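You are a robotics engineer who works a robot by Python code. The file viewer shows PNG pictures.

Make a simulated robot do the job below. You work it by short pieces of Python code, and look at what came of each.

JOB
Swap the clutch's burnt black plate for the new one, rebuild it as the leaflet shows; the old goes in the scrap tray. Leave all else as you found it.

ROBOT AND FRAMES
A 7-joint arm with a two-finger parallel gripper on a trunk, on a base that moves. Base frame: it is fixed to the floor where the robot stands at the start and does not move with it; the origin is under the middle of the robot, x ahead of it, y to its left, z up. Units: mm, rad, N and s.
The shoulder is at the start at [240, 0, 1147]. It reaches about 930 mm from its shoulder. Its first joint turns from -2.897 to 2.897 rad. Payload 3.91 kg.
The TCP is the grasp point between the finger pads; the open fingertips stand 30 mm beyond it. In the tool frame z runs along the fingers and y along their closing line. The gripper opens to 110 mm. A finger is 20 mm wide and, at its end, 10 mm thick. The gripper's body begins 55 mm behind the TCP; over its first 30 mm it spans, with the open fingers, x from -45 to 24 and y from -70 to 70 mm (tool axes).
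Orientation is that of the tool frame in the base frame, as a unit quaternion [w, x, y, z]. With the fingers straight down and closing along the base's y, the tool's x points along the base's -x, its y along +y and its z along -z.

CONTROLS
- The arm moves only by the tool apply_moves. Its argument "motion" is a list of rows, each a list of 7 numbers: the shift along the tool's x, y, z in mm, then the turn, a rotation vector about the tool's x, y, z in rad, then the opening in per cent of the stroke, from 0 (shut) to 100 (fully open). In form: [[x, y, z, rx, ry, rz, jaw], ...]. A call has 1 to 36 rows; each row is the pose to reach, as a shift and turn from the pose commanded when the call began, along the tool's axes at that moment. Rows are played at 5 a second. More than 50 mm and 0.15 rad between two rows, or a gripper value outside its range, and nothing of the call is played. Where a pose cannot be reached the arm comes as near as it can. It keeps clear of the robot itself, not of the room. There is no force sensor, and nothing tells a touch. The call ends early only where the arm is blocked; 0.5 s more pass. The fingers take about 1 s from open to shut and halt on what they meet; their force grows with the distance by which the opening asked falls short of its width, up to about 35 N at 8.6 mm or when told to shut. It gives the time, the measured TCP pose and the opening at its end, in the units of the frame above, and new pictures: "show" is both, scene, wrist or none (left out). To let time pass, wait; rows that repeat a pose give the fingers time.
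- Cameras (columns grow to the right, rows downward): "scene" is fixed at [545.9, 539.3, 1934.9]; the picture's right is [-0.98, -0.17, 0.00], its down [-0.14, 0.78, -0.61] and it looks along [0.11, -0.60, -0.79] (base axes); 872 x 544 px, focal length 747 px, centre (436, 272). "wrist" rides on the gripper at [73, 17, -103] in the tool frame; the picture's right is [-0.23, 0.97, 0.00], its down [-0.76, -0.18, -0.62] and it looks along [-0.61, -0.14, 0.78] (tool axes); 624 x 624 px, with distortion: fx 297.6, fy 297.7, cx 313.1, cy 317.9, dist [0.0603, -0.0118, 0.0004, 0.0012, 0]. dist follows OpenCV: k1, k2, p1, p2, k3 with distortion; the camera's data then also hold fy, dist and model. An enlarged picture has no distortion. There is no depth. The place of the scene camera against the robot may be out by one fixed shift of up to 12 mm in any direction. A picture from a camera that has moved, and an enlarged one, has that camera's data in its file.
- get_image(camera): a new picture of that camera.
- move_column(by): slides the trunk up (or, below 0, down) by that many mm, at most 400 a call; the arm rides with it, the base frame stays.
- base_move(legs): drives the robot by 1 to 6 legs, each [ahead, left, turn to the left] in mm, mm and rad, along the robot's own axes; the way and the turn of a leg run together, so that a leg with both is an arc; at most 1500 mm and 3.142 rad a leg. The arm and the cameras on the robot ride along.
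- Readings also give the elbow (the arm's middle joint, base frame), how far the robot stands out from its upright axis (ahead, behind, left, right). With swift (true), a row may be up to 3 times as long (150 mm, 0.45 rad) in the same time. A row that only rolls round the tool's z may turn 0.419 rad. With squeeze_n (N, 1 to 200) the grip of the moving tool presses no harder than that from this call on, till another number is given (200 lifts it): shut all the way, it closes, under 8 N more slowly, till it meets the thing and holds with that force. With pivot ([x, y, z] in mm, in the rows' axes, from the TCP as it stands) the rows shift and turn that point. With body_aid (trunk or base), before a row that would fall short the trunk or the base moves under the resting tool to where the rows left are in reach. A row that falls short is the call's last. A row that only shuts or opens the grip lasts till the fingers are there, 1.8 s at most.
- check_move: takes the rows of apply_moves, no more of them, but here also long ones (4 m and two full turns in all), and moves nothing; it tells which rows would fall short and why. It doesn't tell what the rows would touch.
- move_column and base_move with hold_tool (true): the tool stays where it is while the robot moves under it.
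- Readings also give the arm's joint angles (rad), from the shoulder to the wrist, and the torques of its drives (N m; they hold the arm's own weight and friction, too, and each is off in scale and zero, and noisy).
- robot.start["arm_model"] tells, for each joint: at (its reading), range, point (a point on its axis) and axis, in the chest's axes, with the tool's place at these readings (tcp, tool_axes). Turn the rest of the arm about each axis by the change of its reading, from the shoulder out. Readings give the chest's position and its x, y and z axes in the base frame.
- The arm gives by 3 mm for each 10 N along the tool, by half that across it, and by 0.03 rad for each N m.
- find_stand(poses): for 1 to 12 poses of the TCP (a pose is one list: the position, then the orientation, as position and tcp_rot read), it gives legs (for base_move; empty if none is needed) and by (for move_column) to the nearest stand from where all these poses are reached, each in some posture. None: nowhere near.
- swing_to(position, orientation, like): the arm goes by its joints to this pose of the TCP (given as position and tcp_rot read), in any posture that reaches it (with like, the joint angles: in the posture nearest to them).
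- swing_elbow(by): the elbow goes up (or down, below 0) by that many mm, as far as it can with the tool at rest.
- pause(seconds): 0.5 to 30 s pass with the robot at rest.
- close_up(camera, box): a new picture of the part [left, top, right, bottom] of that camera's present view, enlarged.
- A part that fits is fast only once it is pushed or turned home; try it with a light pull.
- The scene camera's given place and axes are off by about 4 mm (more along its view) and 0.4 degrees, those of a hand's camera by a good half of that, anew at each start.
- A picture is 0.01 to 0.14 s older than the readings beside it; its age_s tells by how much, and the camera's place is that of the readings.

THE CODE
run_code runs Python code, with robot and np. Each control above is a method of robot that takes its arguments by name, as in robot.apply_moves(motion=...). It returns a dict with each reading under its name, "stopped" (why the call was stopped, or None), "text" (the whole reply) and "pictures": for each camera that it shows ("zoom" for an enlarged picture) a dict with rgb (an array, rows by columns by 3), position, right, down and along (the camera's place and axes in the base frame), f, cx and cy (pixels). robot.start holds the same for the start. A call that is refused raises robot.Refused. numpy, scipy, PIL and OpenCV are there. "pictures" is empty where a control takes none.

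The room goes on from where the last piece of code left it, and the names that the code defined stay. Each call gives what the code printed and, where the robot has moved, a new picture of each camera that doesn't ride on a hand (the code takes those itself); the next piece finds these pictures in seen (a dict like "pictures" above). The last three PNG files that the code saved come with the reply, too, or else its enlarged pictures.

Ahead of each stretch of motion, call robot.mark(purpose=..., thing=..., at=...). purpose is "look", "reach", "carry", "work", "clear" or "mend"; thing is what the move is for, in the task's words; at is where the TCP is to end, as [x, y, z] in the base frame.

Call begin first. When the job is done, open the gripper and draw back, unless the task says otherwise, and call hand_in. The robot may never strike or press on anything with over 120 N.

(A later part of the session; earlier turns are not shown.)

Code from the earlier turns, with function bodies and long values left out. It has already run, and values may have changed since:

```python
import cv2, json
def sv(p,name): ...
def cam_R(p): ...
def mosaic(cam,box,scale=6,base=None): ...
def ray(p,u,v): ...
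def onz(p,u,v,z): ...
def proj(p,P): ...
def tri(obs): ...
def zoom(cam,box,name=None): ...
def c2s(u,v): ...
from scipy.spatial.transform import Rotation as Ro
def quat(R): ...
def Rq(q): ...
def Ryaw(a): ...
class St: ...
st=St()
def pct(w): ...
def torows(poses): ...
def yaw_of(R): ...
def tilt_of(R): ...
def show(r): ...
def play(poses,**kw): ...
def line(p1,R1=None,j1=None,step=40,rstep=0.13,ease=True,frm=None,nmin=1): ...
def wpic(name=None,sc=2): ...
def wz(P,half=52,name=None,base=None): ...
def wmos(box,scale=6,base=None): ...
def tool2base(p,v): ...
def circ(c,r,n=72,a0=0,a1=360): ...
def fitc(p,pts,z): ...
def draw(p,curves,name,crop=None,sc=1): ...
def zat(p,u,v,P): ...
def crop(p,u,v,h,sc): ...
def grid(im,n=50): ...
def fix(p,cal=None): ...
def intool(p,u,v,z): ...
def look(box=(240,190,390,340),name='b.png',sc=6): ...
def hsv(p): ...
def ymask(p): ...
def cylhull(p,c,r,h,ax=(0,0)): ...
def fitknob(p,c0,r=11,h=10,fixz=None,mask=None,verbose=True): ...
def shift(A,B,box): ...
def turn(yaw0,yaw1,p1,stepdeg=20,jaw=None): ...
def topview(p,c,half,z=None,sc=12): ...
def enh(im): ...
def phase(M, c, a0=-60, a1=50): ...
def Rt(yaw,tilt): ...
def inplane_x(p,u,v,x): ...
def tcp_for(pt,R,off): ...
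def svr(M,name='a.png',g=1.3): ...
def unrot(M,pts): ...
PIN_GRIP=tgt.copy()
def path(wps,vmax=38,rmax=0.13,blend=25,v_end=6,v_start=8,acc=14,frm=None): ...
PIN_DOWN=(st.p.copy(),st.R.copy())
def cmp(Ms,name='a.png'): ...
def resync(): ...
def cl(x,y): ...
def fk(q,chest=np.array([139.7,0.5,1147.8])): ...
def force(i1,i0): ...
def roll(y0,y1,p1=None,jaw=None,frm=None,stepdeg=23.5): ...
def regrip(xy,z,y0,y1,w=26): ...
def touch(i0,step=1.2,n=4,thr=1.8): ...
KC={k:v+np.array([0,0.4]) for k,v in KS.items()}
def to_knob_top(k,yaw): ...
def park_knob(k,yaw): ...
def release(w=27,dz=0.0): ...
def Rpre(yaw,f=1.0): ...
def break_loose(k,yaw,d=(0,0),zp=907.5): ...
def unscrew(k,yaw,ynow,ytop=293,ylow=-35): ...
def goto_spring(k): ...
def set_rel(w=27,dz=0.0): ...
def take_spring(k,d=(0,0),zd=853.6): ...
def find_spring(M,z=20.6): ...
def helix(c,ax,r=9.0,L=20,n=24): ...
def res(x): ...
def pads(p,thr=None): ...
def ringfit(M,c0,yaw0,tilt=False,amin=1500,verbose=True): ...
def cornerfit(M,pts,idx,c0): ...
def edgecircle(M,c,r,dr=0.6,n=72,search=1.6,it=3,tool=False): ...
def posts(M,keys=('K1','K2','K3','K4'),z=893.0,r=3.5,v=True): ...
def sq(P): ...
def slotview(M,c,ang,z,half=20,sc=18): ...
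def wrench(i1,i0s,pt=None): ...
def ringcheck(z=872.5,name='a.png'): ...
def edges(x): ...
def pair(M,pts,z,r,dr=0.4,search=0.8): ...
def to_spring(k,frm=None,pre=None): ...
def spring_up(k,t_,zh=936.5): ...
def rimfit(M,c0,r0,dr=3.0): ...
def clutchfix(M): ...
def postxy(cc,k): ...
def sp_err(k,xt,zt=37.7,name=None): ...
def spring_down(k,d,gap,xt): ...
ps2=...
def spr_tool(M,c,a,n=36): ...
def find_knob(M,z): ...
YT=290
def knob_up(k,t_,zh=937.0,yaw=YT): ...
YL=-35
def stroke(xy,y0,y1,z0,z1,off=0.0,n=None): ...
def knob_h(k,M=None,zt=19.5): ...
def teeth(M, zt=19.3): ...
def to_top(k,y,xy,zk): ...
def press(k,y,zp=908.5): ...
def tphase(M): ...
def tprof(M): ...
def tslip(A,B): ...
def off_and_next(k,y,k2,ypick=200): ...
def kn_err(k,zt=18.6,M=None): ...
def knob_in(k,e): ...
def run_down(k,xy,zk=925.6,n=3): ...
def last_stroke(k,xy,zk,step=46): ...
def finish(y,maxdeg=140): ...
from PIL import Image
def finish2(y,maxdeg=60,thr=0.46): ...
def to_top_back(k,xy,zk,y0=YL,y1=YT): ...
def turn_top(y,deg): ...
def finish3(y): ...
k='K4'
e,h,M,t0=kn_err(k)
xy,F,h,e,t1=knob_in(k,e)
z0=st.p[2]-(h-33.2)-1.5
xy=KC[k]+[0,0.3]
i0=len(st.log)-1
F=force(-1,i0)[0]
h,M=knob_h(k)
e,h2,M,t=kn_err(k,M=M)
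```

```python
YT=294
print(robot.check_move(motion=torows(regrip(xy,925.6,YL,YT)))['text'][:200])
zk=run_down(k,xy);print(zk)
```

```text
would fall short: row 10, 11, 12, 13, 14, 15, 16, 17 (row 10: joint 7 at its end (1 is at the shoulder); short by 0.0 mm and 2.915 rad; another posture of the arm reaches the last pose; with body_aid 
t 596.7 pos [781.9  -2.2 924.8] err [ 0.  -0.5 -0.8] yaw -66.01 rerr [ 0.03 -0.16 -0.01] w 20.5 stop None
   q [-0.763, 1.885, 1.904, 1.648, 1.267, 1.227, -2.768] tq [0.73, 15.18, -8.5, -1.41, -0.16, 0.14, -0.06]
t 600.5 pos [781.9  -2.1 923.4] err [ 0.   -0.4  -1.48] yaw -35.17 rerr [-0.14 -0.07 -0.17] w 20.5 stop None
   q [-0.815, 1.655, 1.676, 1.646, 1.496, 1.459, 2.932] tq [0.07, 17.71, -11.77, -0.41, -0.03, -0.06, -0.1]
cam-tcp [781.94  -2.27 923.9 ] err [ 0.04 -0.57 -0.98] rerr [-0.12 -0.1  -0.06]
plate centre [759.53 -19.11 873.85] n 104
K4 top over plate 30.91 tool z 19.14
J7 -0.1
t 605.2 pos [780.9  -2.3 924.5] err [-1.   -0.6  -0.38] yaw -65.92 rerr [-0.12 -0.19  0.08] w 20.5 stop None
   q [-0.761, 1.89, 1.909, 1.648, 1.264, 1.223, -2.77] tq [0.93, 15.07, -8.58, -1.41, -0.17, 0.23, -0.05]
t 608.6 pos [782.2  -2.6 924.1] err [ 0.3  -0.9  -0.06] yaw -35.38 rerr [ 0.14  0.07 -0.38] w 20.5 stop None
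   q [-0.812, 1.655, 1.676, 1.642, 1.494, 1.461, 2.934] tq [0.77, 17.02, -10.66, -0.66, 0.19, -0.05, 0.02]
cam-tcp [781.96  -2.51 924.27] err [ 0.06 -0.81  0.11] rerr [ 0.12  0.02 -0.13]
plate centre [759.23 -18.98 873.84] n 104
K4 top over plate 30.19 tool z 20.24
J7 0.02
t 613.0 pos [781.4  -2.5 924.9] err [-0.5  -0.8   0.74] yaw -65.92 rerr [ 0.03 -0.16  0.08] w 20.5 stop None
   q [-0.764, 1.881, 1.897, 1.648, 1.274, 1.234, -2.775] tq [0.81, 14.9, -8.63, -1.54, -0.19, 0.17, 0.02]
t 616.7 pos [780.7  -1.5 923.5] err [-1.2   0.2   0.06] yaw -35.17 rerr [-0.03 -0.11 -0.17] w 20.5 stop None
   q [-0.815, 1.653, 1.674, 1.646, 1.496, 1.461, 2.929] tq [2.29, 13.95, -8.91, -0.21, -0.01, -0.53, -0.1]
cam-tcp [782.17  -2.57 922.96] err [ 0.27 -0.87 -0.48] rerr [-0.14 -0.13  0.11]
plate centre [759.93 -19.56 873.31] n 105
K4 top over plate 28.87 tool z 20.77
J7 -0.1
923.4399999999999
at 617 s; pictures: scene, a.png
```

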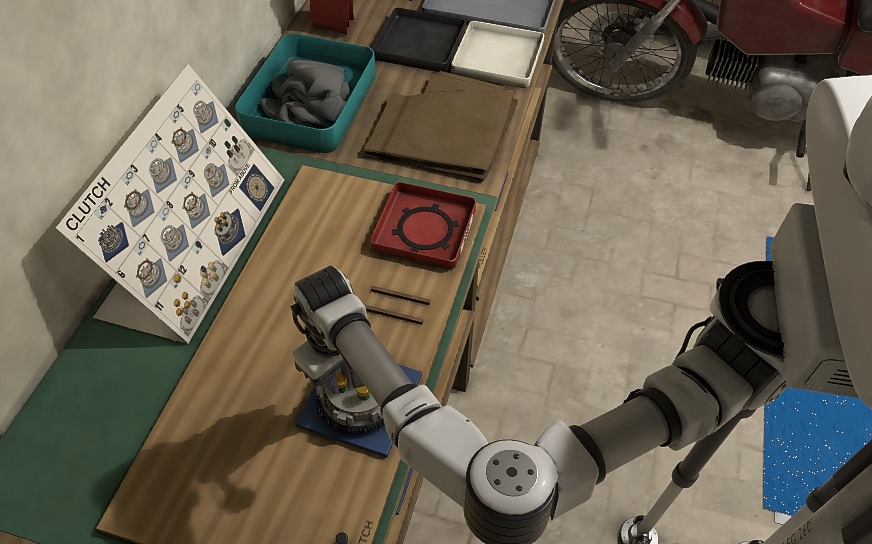

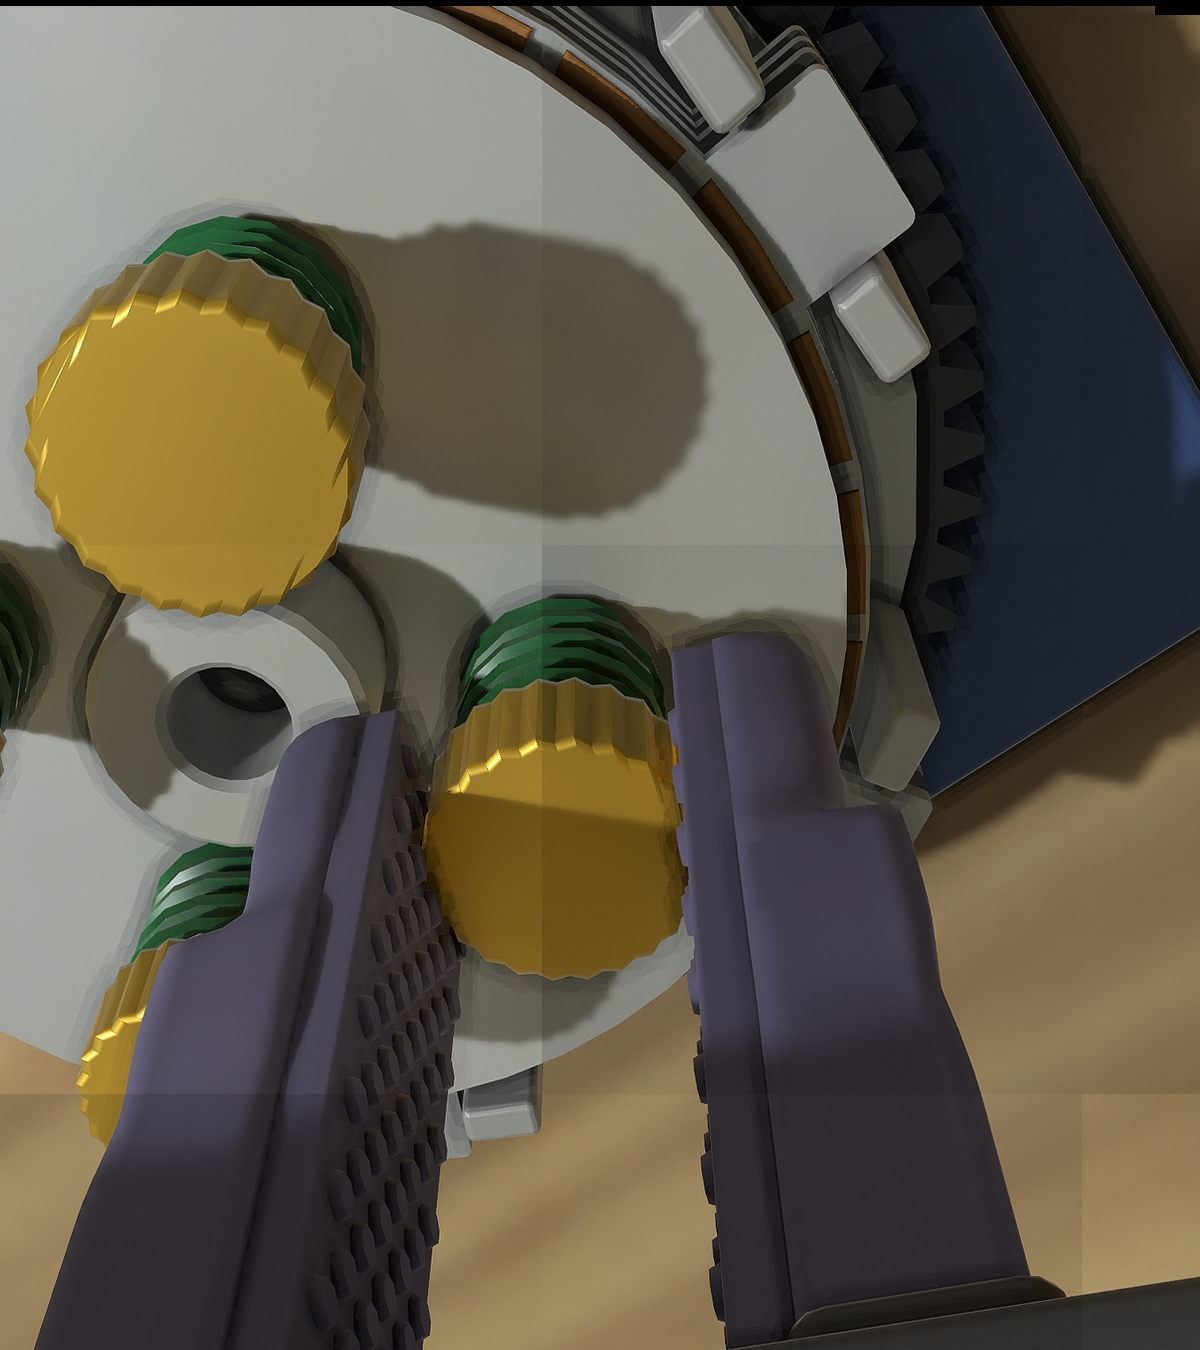

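```python
y,zk=last_stroke(k,xy,zk+0.2,step=47);print(y,zk)
```

```text
t 621.2 pos [780.9  -1.7 923.2] err [-1.    0.   -0.44] yaw -65.76 rerr [-0.03 -0.25  0.24] w 20.5 stop None
   q [-0.768, 1.861, 1.887, 1.648, 1.293, 1.244, -2.78] tq [0.97, 15.26, -8.61, -1.56, -0.2, 0.19, -0.01]
t 622.1 pos [781.   -1.7 923. ] err [-0.9   0.   -0.54] yaw -113.26 rerr [-0.06 -0.32 -0.26] w 20.5 stop None
   q [-0.784, 1.812, 1.836, 1.648, 1.344, 1.293, -1.967] tq [2.0, 14.54, -9.5, -0.22, -0.58, -0.11, 0.03]
turned 47 J7 0.03
t 622.9 pos [781.4  -1.4 922.5] err [-0.5   0.3  -0.94] yaw -160.19 rerr [-0.09 -0.13 -0.19] w 20.5 stop None
   q [-0.794, 1.77, 1.794, 1.648, 1.386, 1.333, -1.155] tq [0.92, 14.76, -8.79, -0.53, -0.37, 0.48, -0.03]
turned 94 J7 -0.03
t 623.6 pos [781.4  -1.4 922.4] err [-0.5   0.3  -0.94] yaw 152.82 rerr [-0.25 -0.06 -0.18] w 20.5 stop None
   q [-0.803, 1.735, 1.751, 1.648, 1.419, 1.377, -0.339] tq [0.76, 14.87, -9.24, -0.51, -0.4, 0.37, 0.05]
turned 141 J7 0.05
t 624.4 pos [ 7.812e+02 -9.000e-01  9.223e+02] err [-0.7   0.8  -0.94] yaw 106.10 rerr [ 0.02 -0.16  0.1 ] w 20.0 stop None
   q [-0.808, 1.707, 1.724, 1.649, 1.447, 1.405, 0.471] tq [2.55, 14.24, -9.59, 0.81, -0.75, -0.04, 0.08]
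turned 188 J7 0.08
t 625.3 pos [781.4  -1.2 922.2] err [-0.5   0.5  -0.94] yaw 59.23 rerr [-0.34 -0.33  0.23] w 20.0 stop None
   q [-0.815, 1.682, 1.702, 1.649, 1.47, 1.426, 1.288] tq [0.98, 14.6, -8.97, 0.23, -0.48, 0.66, 0.17]
turned 235 J7 0.17
59 923.1399999999999
at 625 s; pictures: scene
```

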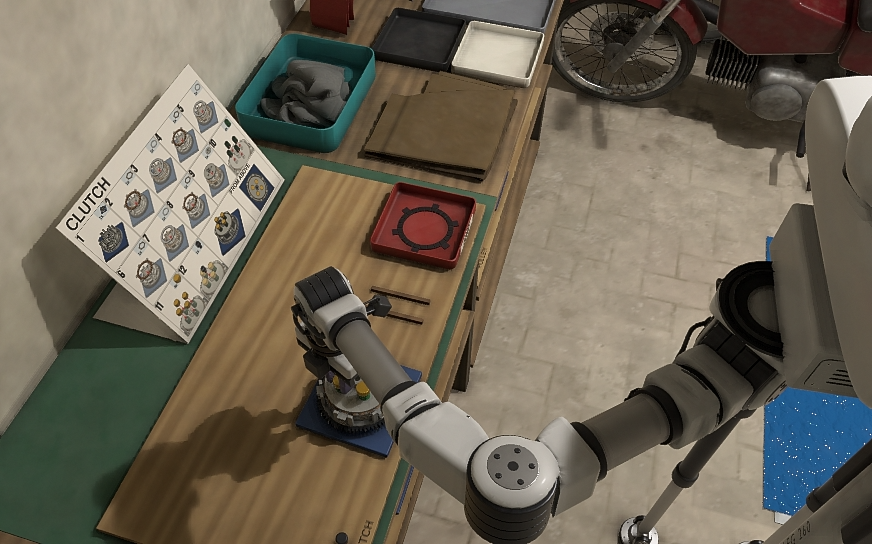

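```python
robot.mark(purpose='work',thing='knob of the clutch',at=[float(KC[k][0]),float(KC[k][1]),935.0])
to_top_back(k,xy,zk,y0=y,y1=165);y=165
A=look(name='a.png')
i0=press(k,y)
B=look(name='b.png')
```

```text
t 627.8 pos [782.   -2.9 935.9] err [ 0.1 -0.9 -0.6] yaw 165.07 rerr [-0.1   0.13  0.07] w 2.2 stop None
   q [-0.799, 1.772, 1.752, 1.642, 1.379, 1.379, -0.546] tq [0.86, 15.35, -9.36, -1.57, 0.14, -0.05, 0.03]
cam-tcp [781.1   -2.13 936.4 ] err [-0.8  -0.13 -0.1 ] rerr [-0.04  0.1   0.3 ]
t 629.6 pos [782.4  -1.7 935. ] err [ 1.3 -1.5 26.5] yaw 164.94 rerr [-0.2  -0.55 -0.06] w 2.2 stop None
   q [-0.791, 1.761, 1.761, 1.628, 1.386, 1.375, -0.538] tq [1.78, -3.62, 10.47, 1.9, 0.28, -0.89, -0.01]
(array([  2.8,  -1.8, -52.8]), array([-0.08,  1.01,  0.62,  0.08, -0.05, -0.06, -0.04]))
cam-tcp [781.79  -2.   935.4 ] err [ 0.69 -1.8  26.9 ] rerr [-0.25 -0.61 -0.  ]
at 630 s; pictures: scene, a.png, b.png
```

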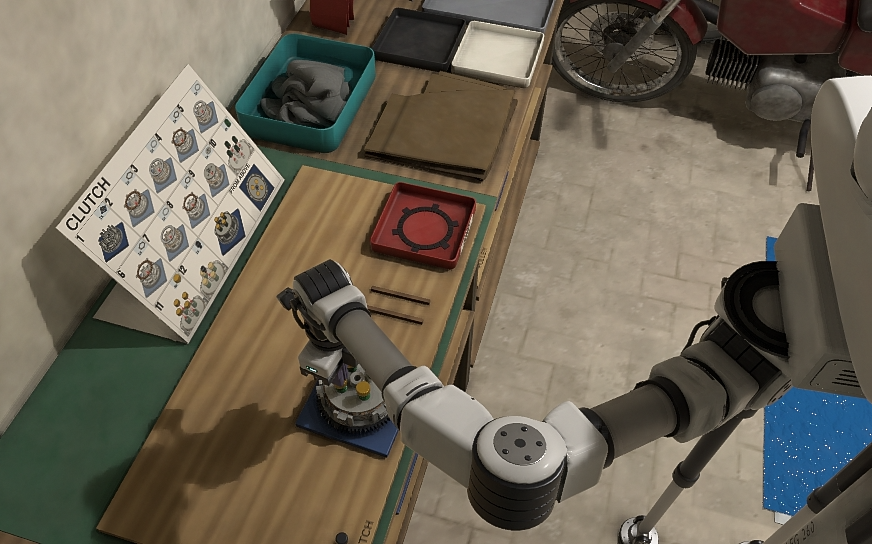

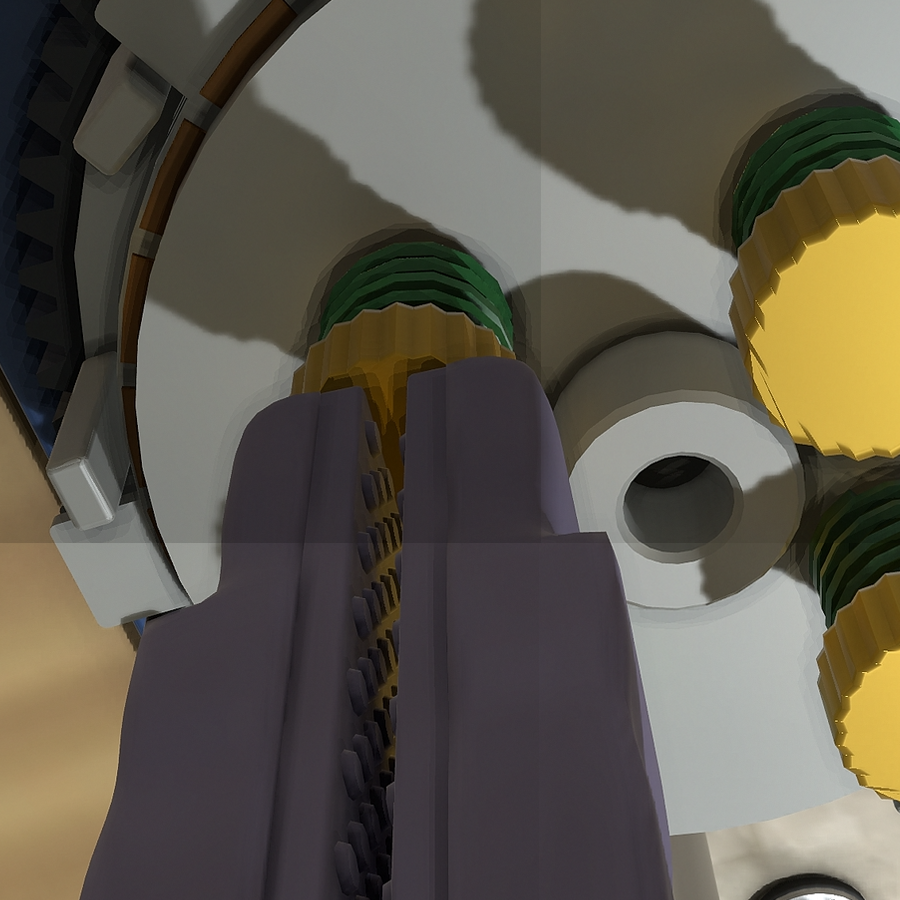

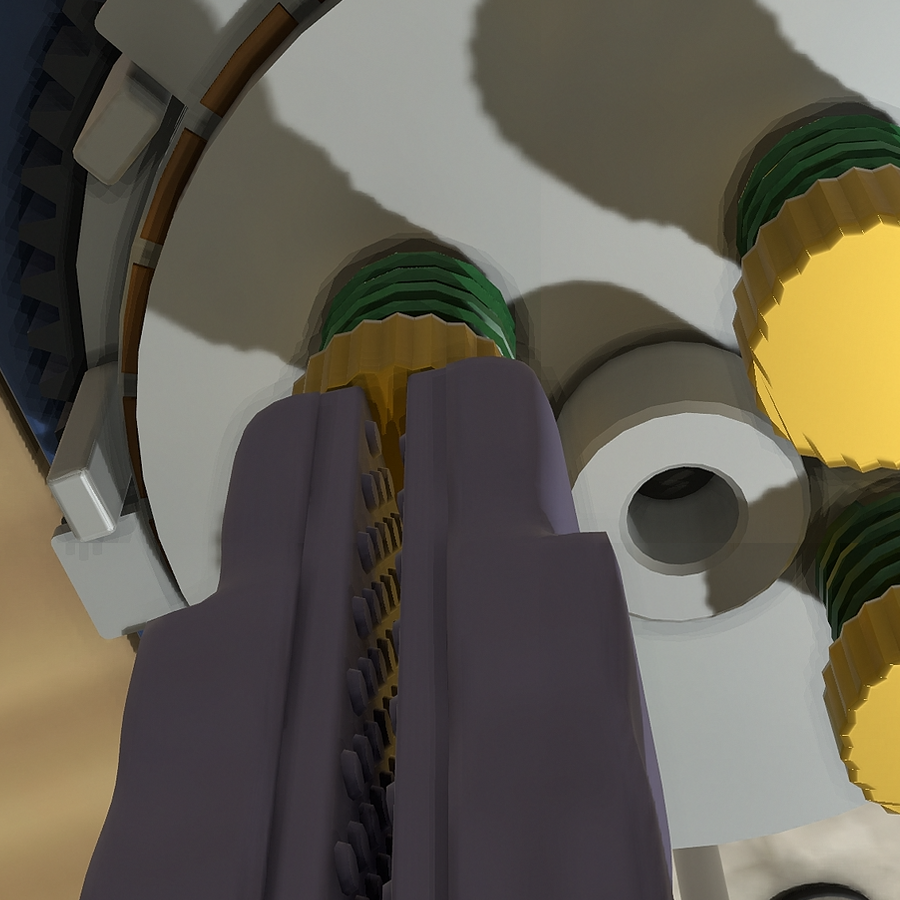

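```python
def finish4(y):
    A=look(name=None);first=True
    while y-11>=-35:
        j=st.log[-1][6][6]
        d=33 if (first or j<0.25) else 12;first=False
        d=min(d,y+35)
        y=turn_top(y,d)
        B=look(name=None);s=tslip(A,B);j=st.log[-1][6][6]
        print('y',y,'J7',j,'slip',s)
        if j>0.47 or abs(s[0])>1.5 or s[1]<0.6: break
        A=B
    sv(A,'a.png');sv(B,'b.png');return y
y=finish4(y)
```

```text
cam-tcp [781.79  -2.   935.4 ] err [ 0.69 -1.8  26.9 ] rerr [-0.25 -0.61 -0.  ]
t 631.0 pos [782.1  -4.2 934.2] err [ 1.  -4.  25.7] yaw 132.35 rerr [-0.13 -0.96  0.35] w 2.2 stop None
   q [-0.798, 1.742, 1.74, 1.637, 1.412, 1.393, 0.021] tq [1.63, -3.62, 12.0, 2.59, 0.0, -0.32, 0.18]
cam-tcp [781.92  -1.45 935.32] err [ 0.82 -1.25 26.82] rerr [-0.01 -1.03  0.39]
y 132 J7 0.18 slip (1.3235294117647058, np.float64(0.95))
t 632.1 pos [782.   -4.  934.2] err [ 0.9 -3.8 25.7] yaw 99.49 rerr [-0.11 -0.63  0.49] w 2.2 stop None
   q [-0.798, 1.724, 1.723, 1.632, 1.424, 1.414, 0.593] tq [-0.09, -2.87, 10.72, 1.2, 0.8, -0.26, 0.37]
cam-tcp [782.18  -2.22 934.48] err [ 1.08 -2.02 25.98] rerr [-0.07 -0.7   0.61]
y 99 J7 0.37 slip (0.4411764705882353, np.float64(0.92))
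t 632.9 pos [781.9  -3.9 934.1] err [ 0.8 -3.7 25.6] yaw 87.57 rerr [-0.12 -0.63  0.57] w 2.2 stop None
   q [-0.801, 1.717, 1.717, 1.634, 1.431, 1.419, 0.801] tq [0.51, -2.65, 11.76, 1.55, 0.79, -0.2, 0.35]
cam-tcp [780.93  -2.1  935.05] err [-0.17 -1.9  26.55] rerr [-0.12 -0.67  0.7 ]
y 87 J7 0.35 slip (-0.4411764705882353, np.float64(0.96))
t 633.6 pos [781.8  -3.8 934.1] err [ 0.7 -3.6 25.6] yaw 75.94 rerr [-0.15 -0.8   0.94] w 2.2 stop None
   q [-0.803, 1.712, 1.71, 1.635, 1.438, 1.422, 1.004] tq [1.14, -3.86, 10.91, 1.85, 0.51, -0.76, 0.41]
cam-tcp [781.26  -2.94 935.53] err [ 0.16 -2.74 27.03] rerr [-0.15 -0.83  1.06]
y 75 J7 0.41 slip (0.0, np.float64(0.97))
t 634.4 pos [781.8  -3.8 934.1] err [ 0.7 -3.6 25.6] yaw 64.17 rerr [-0.33 -0.77  1.17] w 2.2 stop None
   q [-0.803, 1.707, 1.705, 1.634, 1.442, 1.429, 1.211] tq [1.8, -2.82, 11.37, 1.68, 0.42, -0.56, 0.44]
cam-tcp [782.21  -2.5  934.8 ] err [ 1.11 -2.3  26.3 ] rerr [-0.29 -0.67  1.09]
y 63 J7 0.44 slip (-0.4411764705882353, np.float64(0.98))
t 635.2 pos [781.7  -4.1 934.1] err [ 0.6 -3.9 25.6] yaw 51.70 rerr [-0.25 -0.45  0.7 ] w 2.2 stop None
   q [-0.803, 1.702, 1.702, 1.634, 1.443, 1.436, 1.424] tq [-0.2, -1.81, 10.75, 1.25, 0.79, -0.22, 0.48]
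cam-tcp [781.19  -2.42 934.32] err [ 0.09 -2.22 25.82] rerr [-0.24 -0.61  0.85]
y 51 J7 0.48 slip (2.6470588235294117, np.float64(0.94))
at 635 s; pictures: scene, a.png, b.png
```

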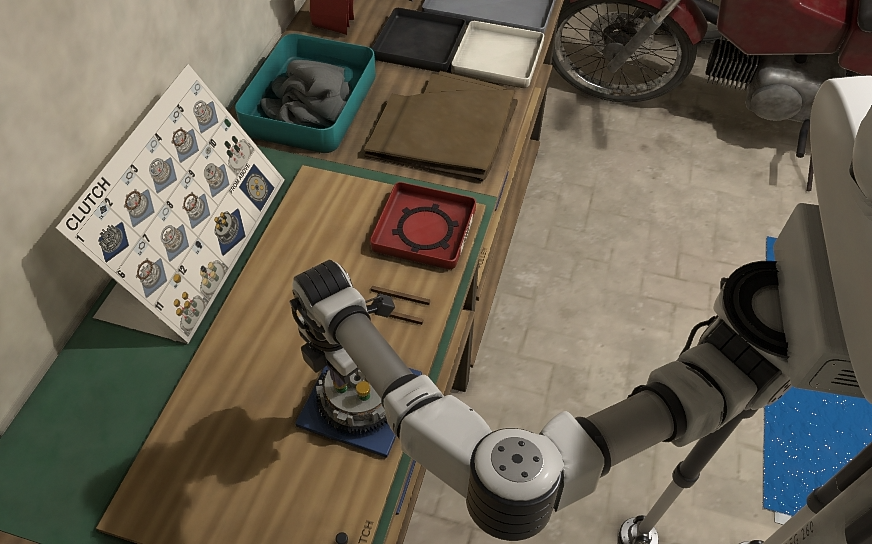

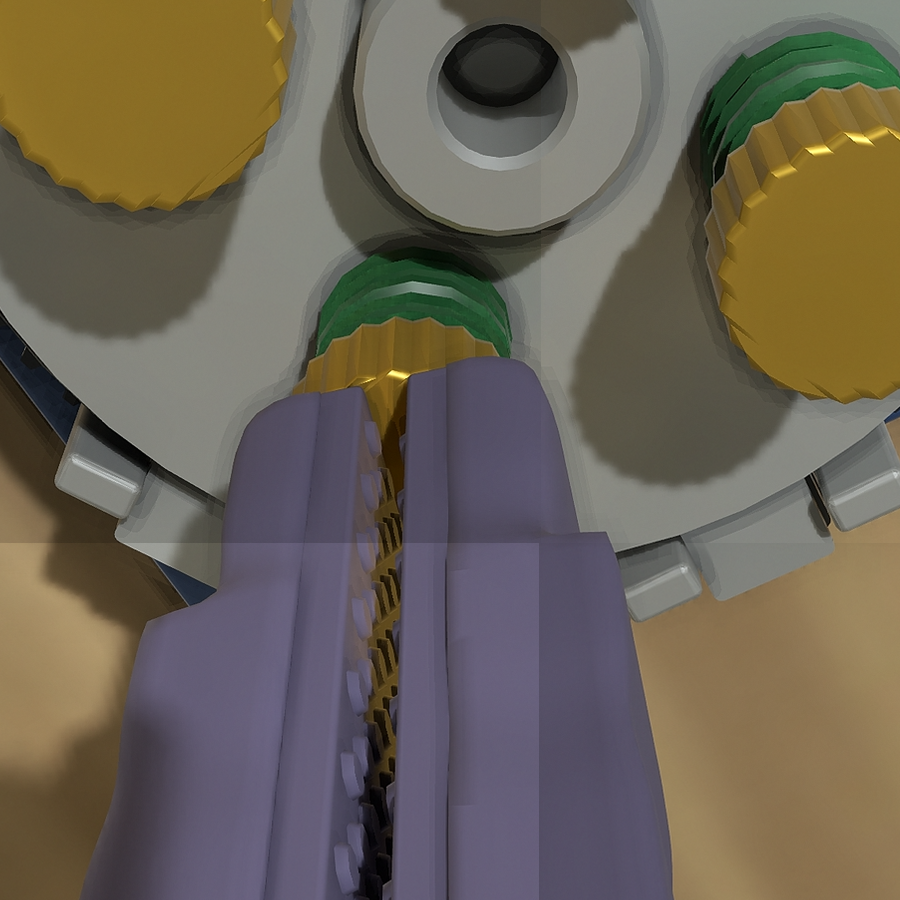

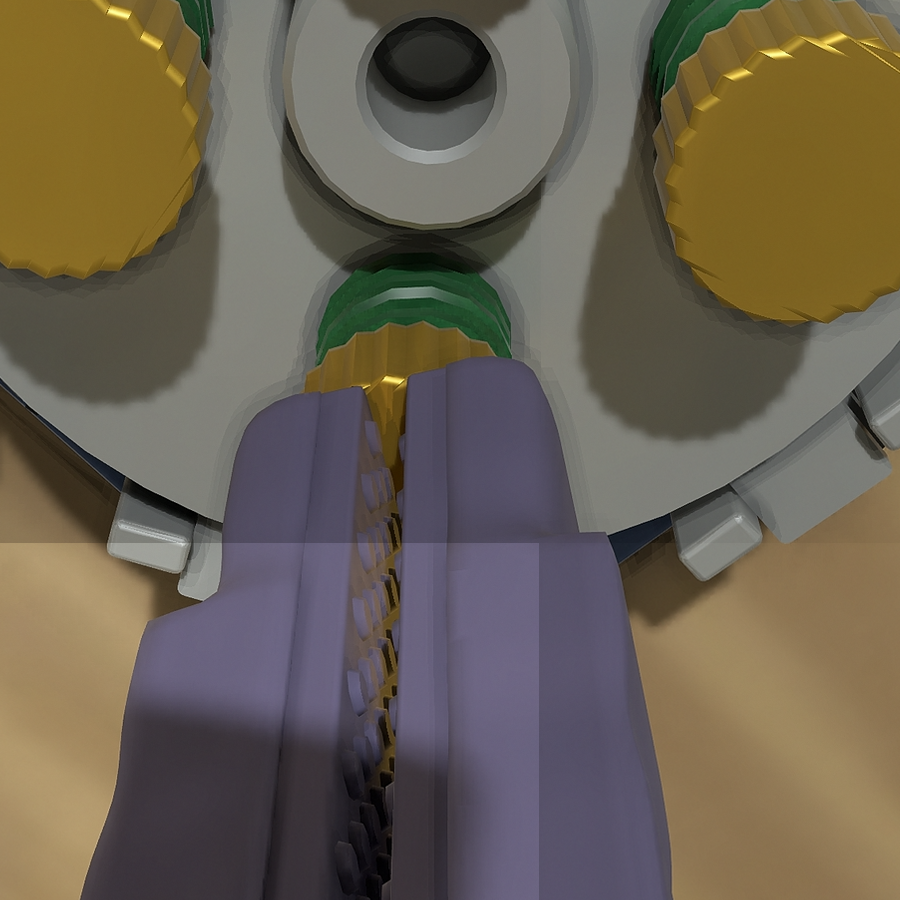

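```python
print(PIN_GRIP,PIN_DOWN)
Z=zoom('scene',(300,490,390,544),'a.png')
RPIN=Rt(-9.75,45)
cur=np.array(st.last['position']);e_=np.array([cur[0]+0.3,cur[1]+0.8,937.5])
ps1=line(e_,Ryaw(y+0.8),step=8,ease=False)
PD=np.array(PIN_DOWN,float)
ps2=path([([e_[0],e_[1],958],),([PD[0]+12,PD[1]-30,935],RPIN,pct(30)),([PD[0],PD[1],905],),([PD[0],PD[1],PD[2]+16],)],frm=ps1[-1],vmax=40,rmax=0.14,blend=20,acc=12,v_start=8,v_end=5)
print(len(ps1),len(ps2))
print(robot.check_move(motion=torows(ps1+ps2))['text'][:400])
for a in ps2: print(a[0].round(1),(a[0]+a[1]@[0,0,30]).round(1),round(a[2],1))
```

```text
[745.76213255 -15.70503635 923.28427125] (array([716.06213255, 217.39496365, 861.68427125]), array([[-6.96893373e-01,  1.69349504e-01,  6.96893373e-01],
       [ 1.19748183e-01,  9.85556059e-01, -1.19748183e-01],
       [-7.07106781e-01, -8.31023190e-18, -7.07106781e-01]]))
Traceback (most recent call last):
  File "code206", line 6, in <module>
    PD=np.array(PIN_DOWN,float)
ValueError: setting an array element with a sequence. The requested array has an inhomogeneous shape after 2 dimensions. The detected shape was (2, 3) + inhomogeneous part.
at 635 s; pictures: a.png
```

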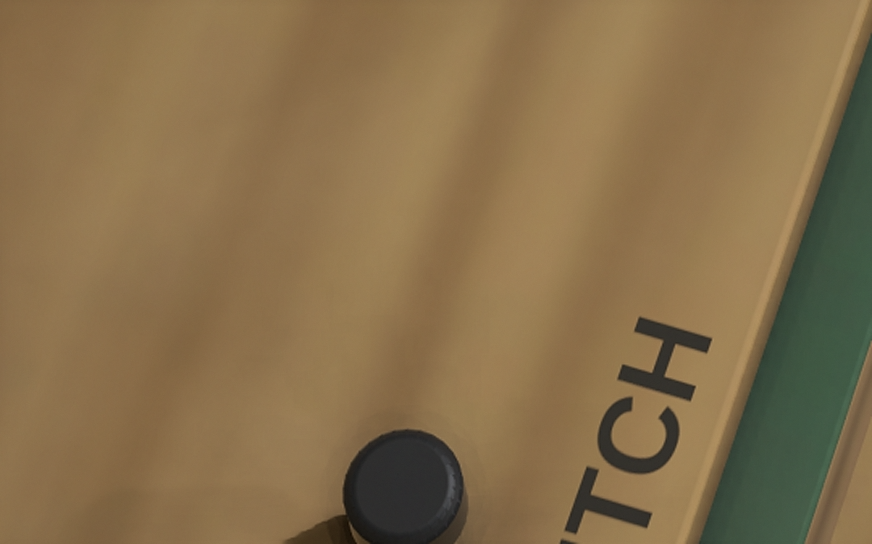

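```python
PD=np.array(PIN_DOWN[0],float)
ps2=path([([e_[0],e_[1],958],),([PD[0]+12,PD[1]-30,935],RPIN,pct(30)),([PD[0],PD[1],905],),([PD[0],PD[1],PD[2]+16],)],frm=ps1[-1],vmax=40,rmax=0.14,blend=20,acc=12,v_start=8,v_end=5)
print(len(ps1),len(ps2))
print(robot.check_move(motion=torows(ps1+ps2))['text'][:400])
for a in ps2: print(a[0].round(1),(a[0]+a[1]@[0,0,30]).round(1),(a[0]+a[1]@[73,17,-103]).round(1),round(a[2],1))
print([ (i,l[0].round(1),l[5]) for i,l in enumerate(st.log) if np.linalg.norm(l[0]-PD)<3 or np.linalg.norm(l[0]-PIN_GRIP)<3 and abs(l[1][2,2]+0.707)<0.05])
```

```text
4 15
every row is in reach
[782.   -3.2 950.6] [782.   -3.2 920.6] [ 723.5  -50.1 1053.6] 2.7
[779.6   5.1 957. ] [780.4   5.4 927. ] [ 716.7  -40.6 1057.9] 3.6
[775.1  21.  955.1] [778.1  22.  925.2] [ 701.1  -20.9 1049.9] 5.9
[769.6  40.5 952.7] [775.1  41.9 923.2] [ 684.4    4.1 1040.1] 8.4
[764.1  60.  950.4] [772.   61.5 921.5] [ 668.9   30.4 1029.7] 10.9
[758.6  79.4 948. ] [768.9  80.9 919.9] [ 654.9   57.9 1018.8] 13.4
[753.1  98.9 945.7] [765.7 100.  918.5] [ 642.4   86.5 1007.5] 15.9
[747.6 118.3 943.3] [762.4 118.9 917.2] [631.6 116.  996. ] 18.4
[742.1 137.8 941. ] [758.9 137.4 916.1] [622.7 146.2 984.5] 20.9
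[736.6 157.2 938.6] [755.2 155.8 915.1] [615.6 177.  973.2] 23.4
[732.6 171.4 936.9] [752.7 168.6 914.8] [611.8 202.8 962.7] 25.9
[726.3 191.1 929.4] [747.2 187.5 908.2] [606.6 228.9 950.6] 27.3
[717.7 213.2 908.1] [738.6 209.6 886.9] [598.  251.  929.3] 27.3
[716.1 217.4 887.9] [737.  213.8 866.7] [596.3 255.2 909.1] 27.3
[716.1 217.4 877.7] [737.  213.8 856.5] [596.3 255.2 898.9] 27.3
[(17, array([745.2, -15.7, 925.6]), [-1.192, 1.295, 1.689, 2.257, 2.496, 1.182, 2.142]), (18, array([745.8, -15.7, 923.3]), [-1.194, 1.292, 1.695, 2.258, 2.506, 1.178, 2.138]), (22, array([716.1, 217.4, 864. ]), [-1.669, 1.422, 1.876, 2.046, 2.155, 0.623, 2.705]), (23, array([716.1, 217.4, 861.7]), [-1.669, 1.421, 1.878, 2.044, 2.159, 0.623, 2.705]), (24, array([716.1, 217.4, 861.7]), [-1.665, 1.424, 1.878, 2.04, 2.15, 0.625, 2.707])]
at 635 s; pictures: scene
```

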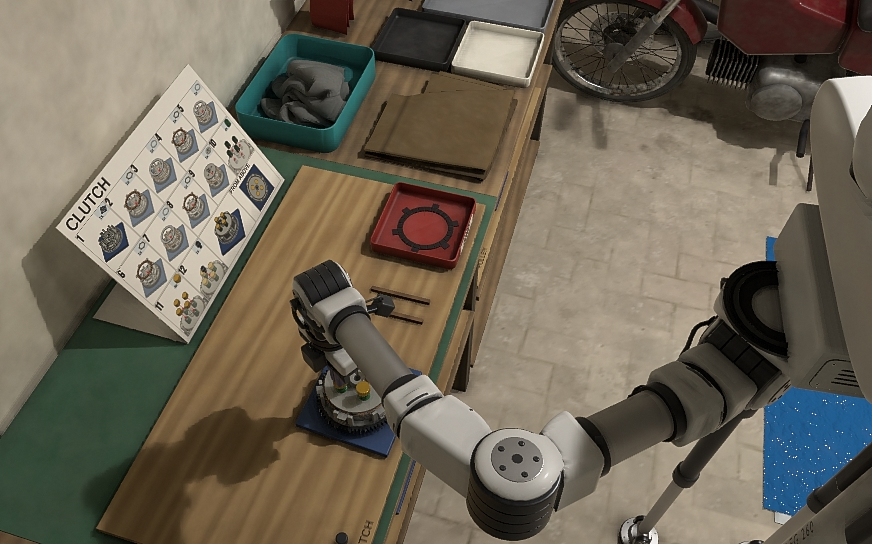

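```python
robot.mark(purpose='clear',thing='knob of the clutch',at=[float(e_[0]),float(e_[1]),945.0])
play(ps1)
robot.mark(purpose='reach',thing='black centre pin of the clutch',at=[*map(float,PD)])
play(ps2)
W=wpic();sv(W,'a.png')
M=look(box=(215,140,415,365),sc=5)
```

```text
t 637.0 pos [781.8  -4.1 937.2] err [-0.2 -0.8 -0.3] yaw 51.70 rerr [-0.1   0.21 -0.1 ] w 2.2 stop None
   q [-0.806, 1.712, 1.695, 1.642, 1.435, 1.44, 1.422] tq [0.72, 15.23, -9.49, -0.96, 0.07, -0.07, -0.05]
t 641.4 pos [715.5 218.1 876.4] err [-0.56  0.71 -1.28] yaw -10.04 rerr [ 0.05 -0.1  -0.29] w 30.6 stop None
   q [-1.623, 1.62, 1.932, 2.068, 2.128, 0.501, 2.564] tq [1.03, 12.68, -9.23, 0.81, 0.18, -0.74, -0.03]
cam-tcp [716.77 217.9  877.18] err [ 0.71  0.51 -0.51] rerr [-0.03 -0.12 -0.28]
at 641 s; pictures: scene, a.png, b.png
```

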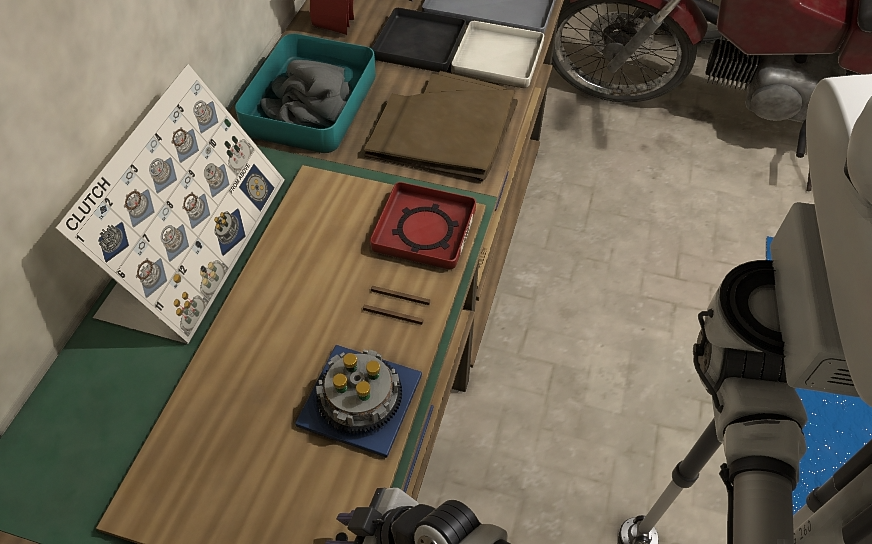

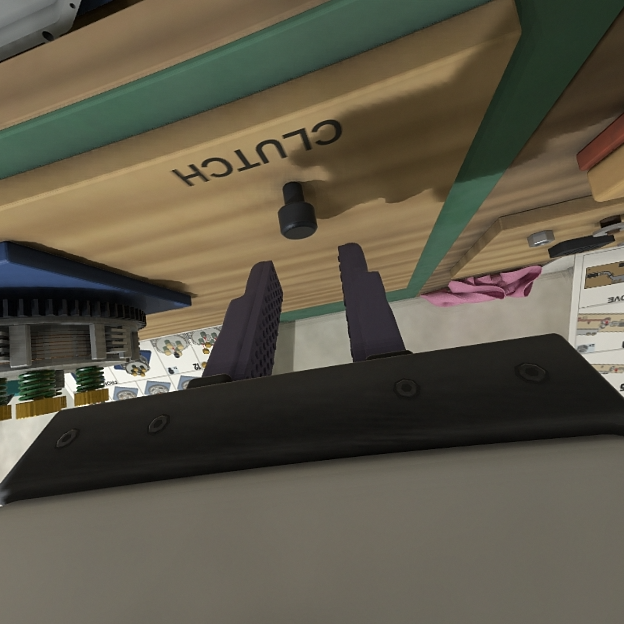

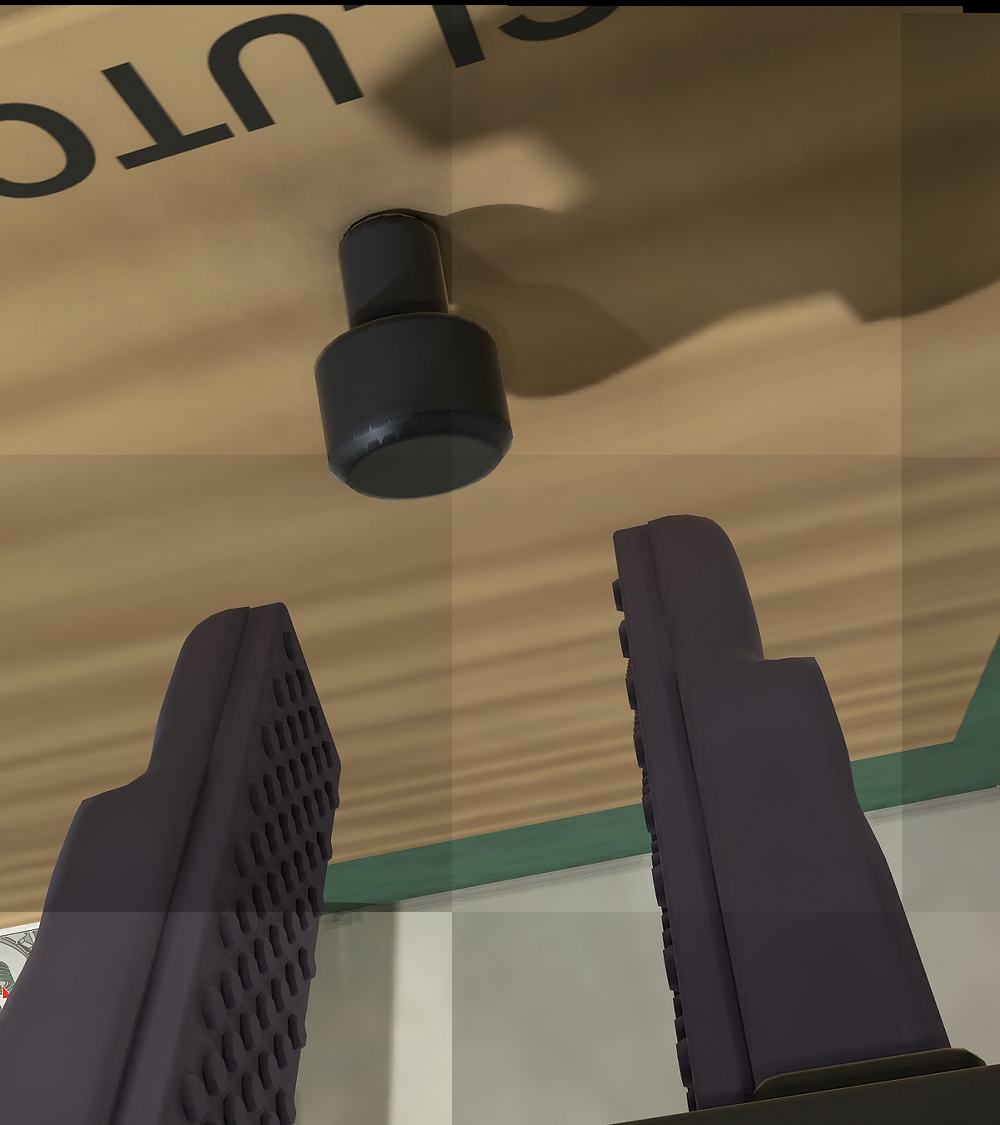

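```python
M=look(box=(255,160,375,280),sc=6,name=None);sv(M,'a.png')
M2=fix(wmos((0,330,150,440),6,wpic()));sv(M2,'b.png')
Z=zoom('scene',(305,340,410,440),'c.png')
```

```text
cam-tcp [716.77 217.9  877.18] err [ 0.71  0.51 -0.51] rerr [-0.03 -0.12 -0.28]
at 641 s; pictures: a.png, b.png, c.png
```

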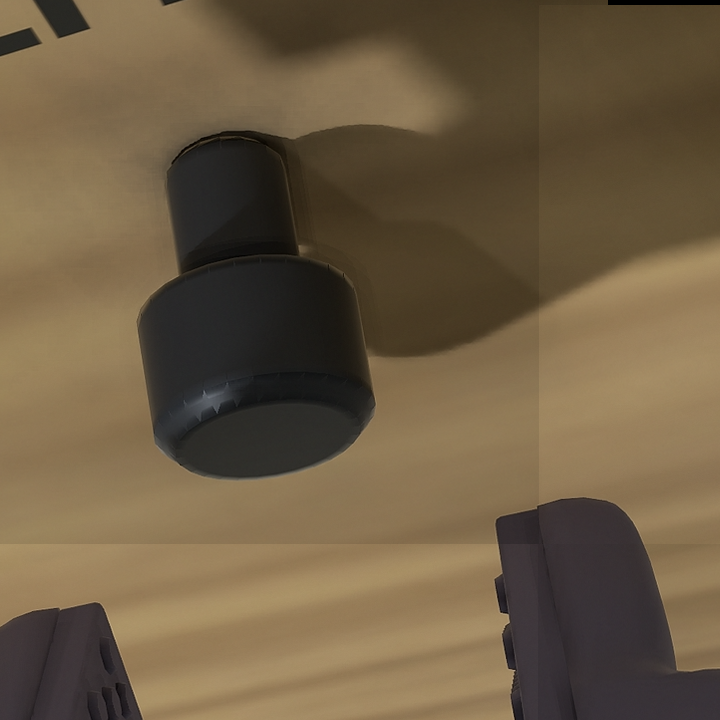

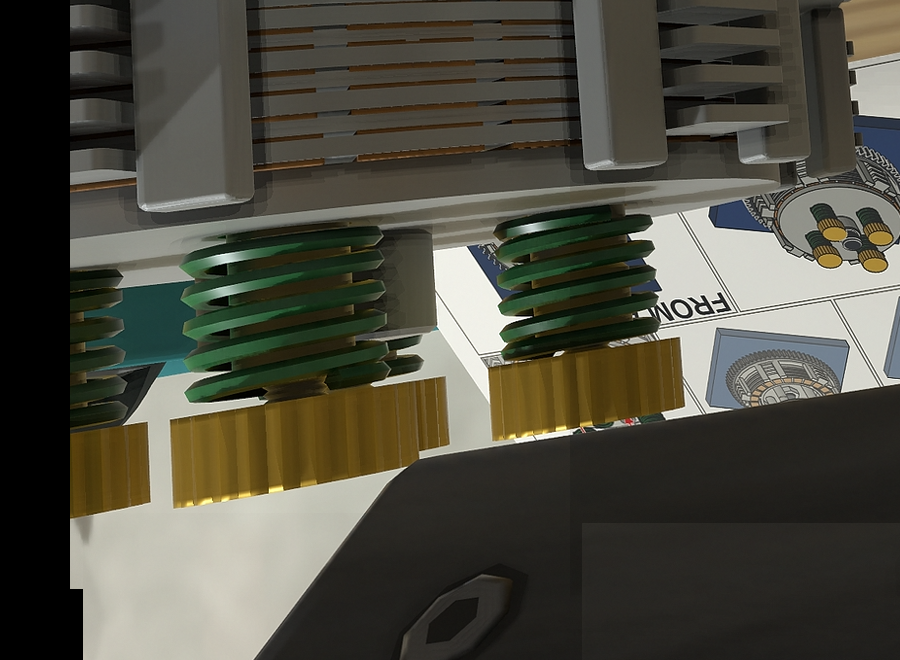

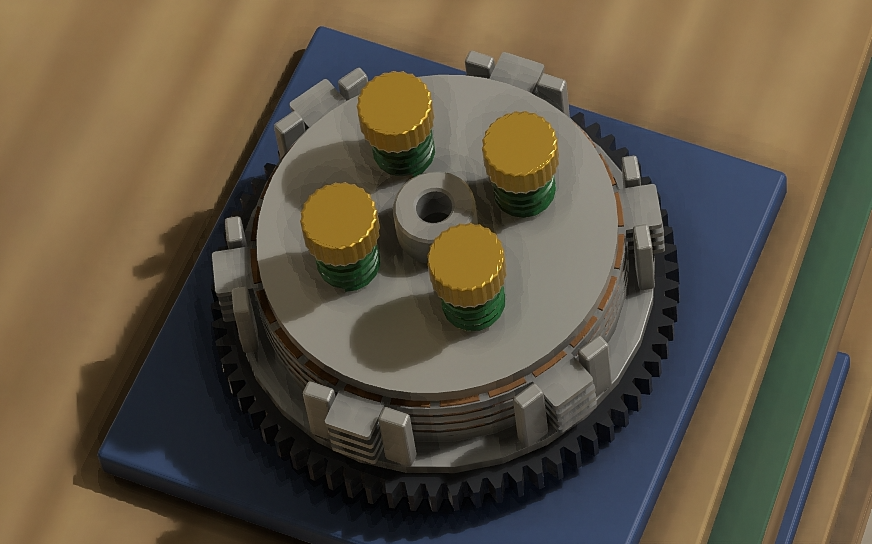

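```python
from scipy.optimize import least_squares
from scipy.spatial import ConvexHull
def pinmodel(p,ax=(0,0)):
    # p = centre of the stem's lower end
    Rr=Ro.from_rotvec([ax[0],ax[1],0]).as_matrix()
    prof=[(4.2,0),(5,0.9),(5,12),(8.5,12),(9,12.6),(9,22.3),(7.4,24)]
    return [np.array(p)+circ([0,0,z],r,48)@Rr.T for r,z in prof]
def silres(M,pts,cs):
    uv=proj(M,np.vstack(cs));h=ConvexHull(uv);return (pts@h.equations[:,:2].T+h.equations[:,2]).max(1)
g=M['rgb'].astype(float);m=((g[...,0]-g[...,2])<14)&(g.mean(2)<110);m[490:]=0;m[:110]=0
m=cv2.morphologyEx(m.astype(np.uint8),cv2.MORPH_OPEN,np.ones((3,3),np.uint8));m=cv2.morphologyEx(m,cv2.MORPH_CLOSE,np.ones((9,9),np.uint8))
c=max(cv2.findContours(m,cv2.RETR_EXTERNAL,cv2.CHAIN_APPROX_NONE)[0],key=len)[:,0].astype(float)
head=c[c[:,1]>300];stem=c[(c[:,1]<240)]
def f(x):
    cs=pinmodel(x);return np.r_[silres(M,head,cs[3:]),silres(M,stem,cs[:3])]+0.5
r=least_squares(f,[729,215,813.3],loss='soft_l1');print(r.x.round(2),np.std(r.fun))
r2=least_squares(lambda x:f([*x,813.3]),[729,215],loss='soft_l1');print(r2.x.round(2),np.std(r2.fun))
draw(M,pinmodel(r.x),'a.png')
print('corner now',tool2base(M,[10,0,30]).round(2))
draw(M2,[circ([*KC[kk],z],11,60) for kk in ('K1','K2','K3','K4') for z in (905.4,)]+[circ([*KC[kk],z],11,60) for kk in ('K1','K2','K3','K4') for z in (897.4,)],'b.png')
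```

```text
[734.56 213.67 813.16] 4.408319062567013
[734.26 213.77] 4.345327094862978
corner now [730.75 215.43 848.92]
at 641 s; pictures: a.png, b.png
```

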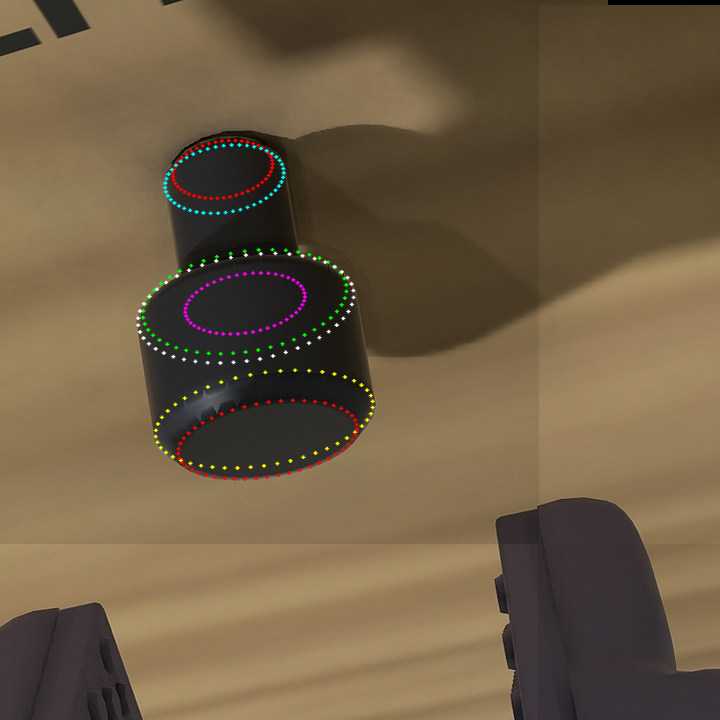

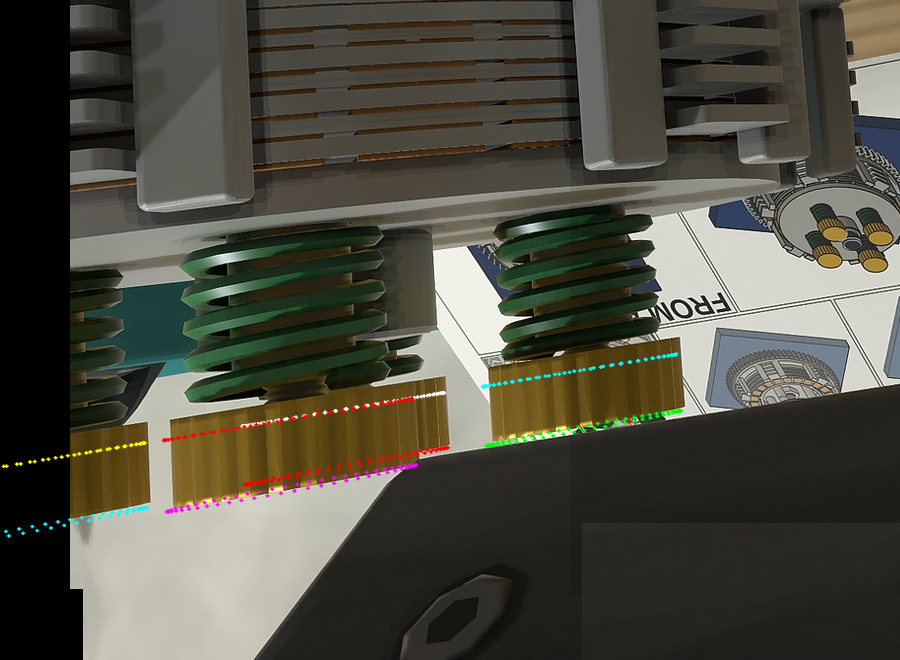

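```python
Zp=zoom('scene',(300,490,390,544),'a.png')
pin_s=onz(Zp,403.5,486,837.3);print('pin scene',pin_s.round(2))
offs=[]
for kk,uv in dict(K1=(394,103),K2=(520,144),K3=(467,256),K4=(340,214)).items():
    q=onz(Z,*uv,905.4);print(kk,q.round(2),(q[:2]-KC[kk]).round(2));offs.append(q[:2]-KC[kk])
print('corrected',(pin_s[:2]-np.mean(offs,0)).round(2))
print('boss',onz(Z,434,206,888.4).round(2))
# clean outline
m=((g[...,0]-g[...,2])<9)&(g.mean(2)<110);m[490:]=0;m[:110]=0
m=cv2.morphologyEx(m.astype(np.uint8),cv2.MORPH_OPEN,np.ones((3,3),np.uint8));m=cv2.morphologyEx(m,cv2.MORPH_CLOSE,np.ones((9,9),np.uint8))
c=max(cv2.findContours(m,cv2.RETR_EXTERNAL,cv2.CHAIN_APPROX_NONE)[0],key=len)[:,0].astype(float)
im=M['rgb'].copy();im[c[:,1].astype(int),c[:,0].astype(int)]=(255,0,0);Image.fromarray(im).save('b.png')
head=c[c[:,1]>300];stem=c[(c[:,1]<240)]
r=least_squares(f,[729,215,813.3],loss='soft_l1');print(r.x.round(2),np.std(r.fun))
r2=least_squares(lambda x:f([*x,813.3]),[729,215],loss='soft_l1');print(r2.x.round(2),np.std(r2.fun))
```

```text
pin scene [743.47 209.15 837.3 ]
K1 [789.12 -48.19 905.4 ] [13.56 -7.13]
K2 [749.56 -41.07 905.4 ] [13.23 -7.11]
K3 [756.23  -2.43 905.4 ] [13.19 -7.5 ]
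K4 [795.44  -9.42 905.4 ] [13.54 -7.42]
corrected [730.1  216.44]
boss [773.07 -25.85 888.4 ]
[739.11 212.   811.1 ] 7.288437011548142
[734.28 213.68] 6.827010769732081
at 641 s; pictures: a.png, b.png
```

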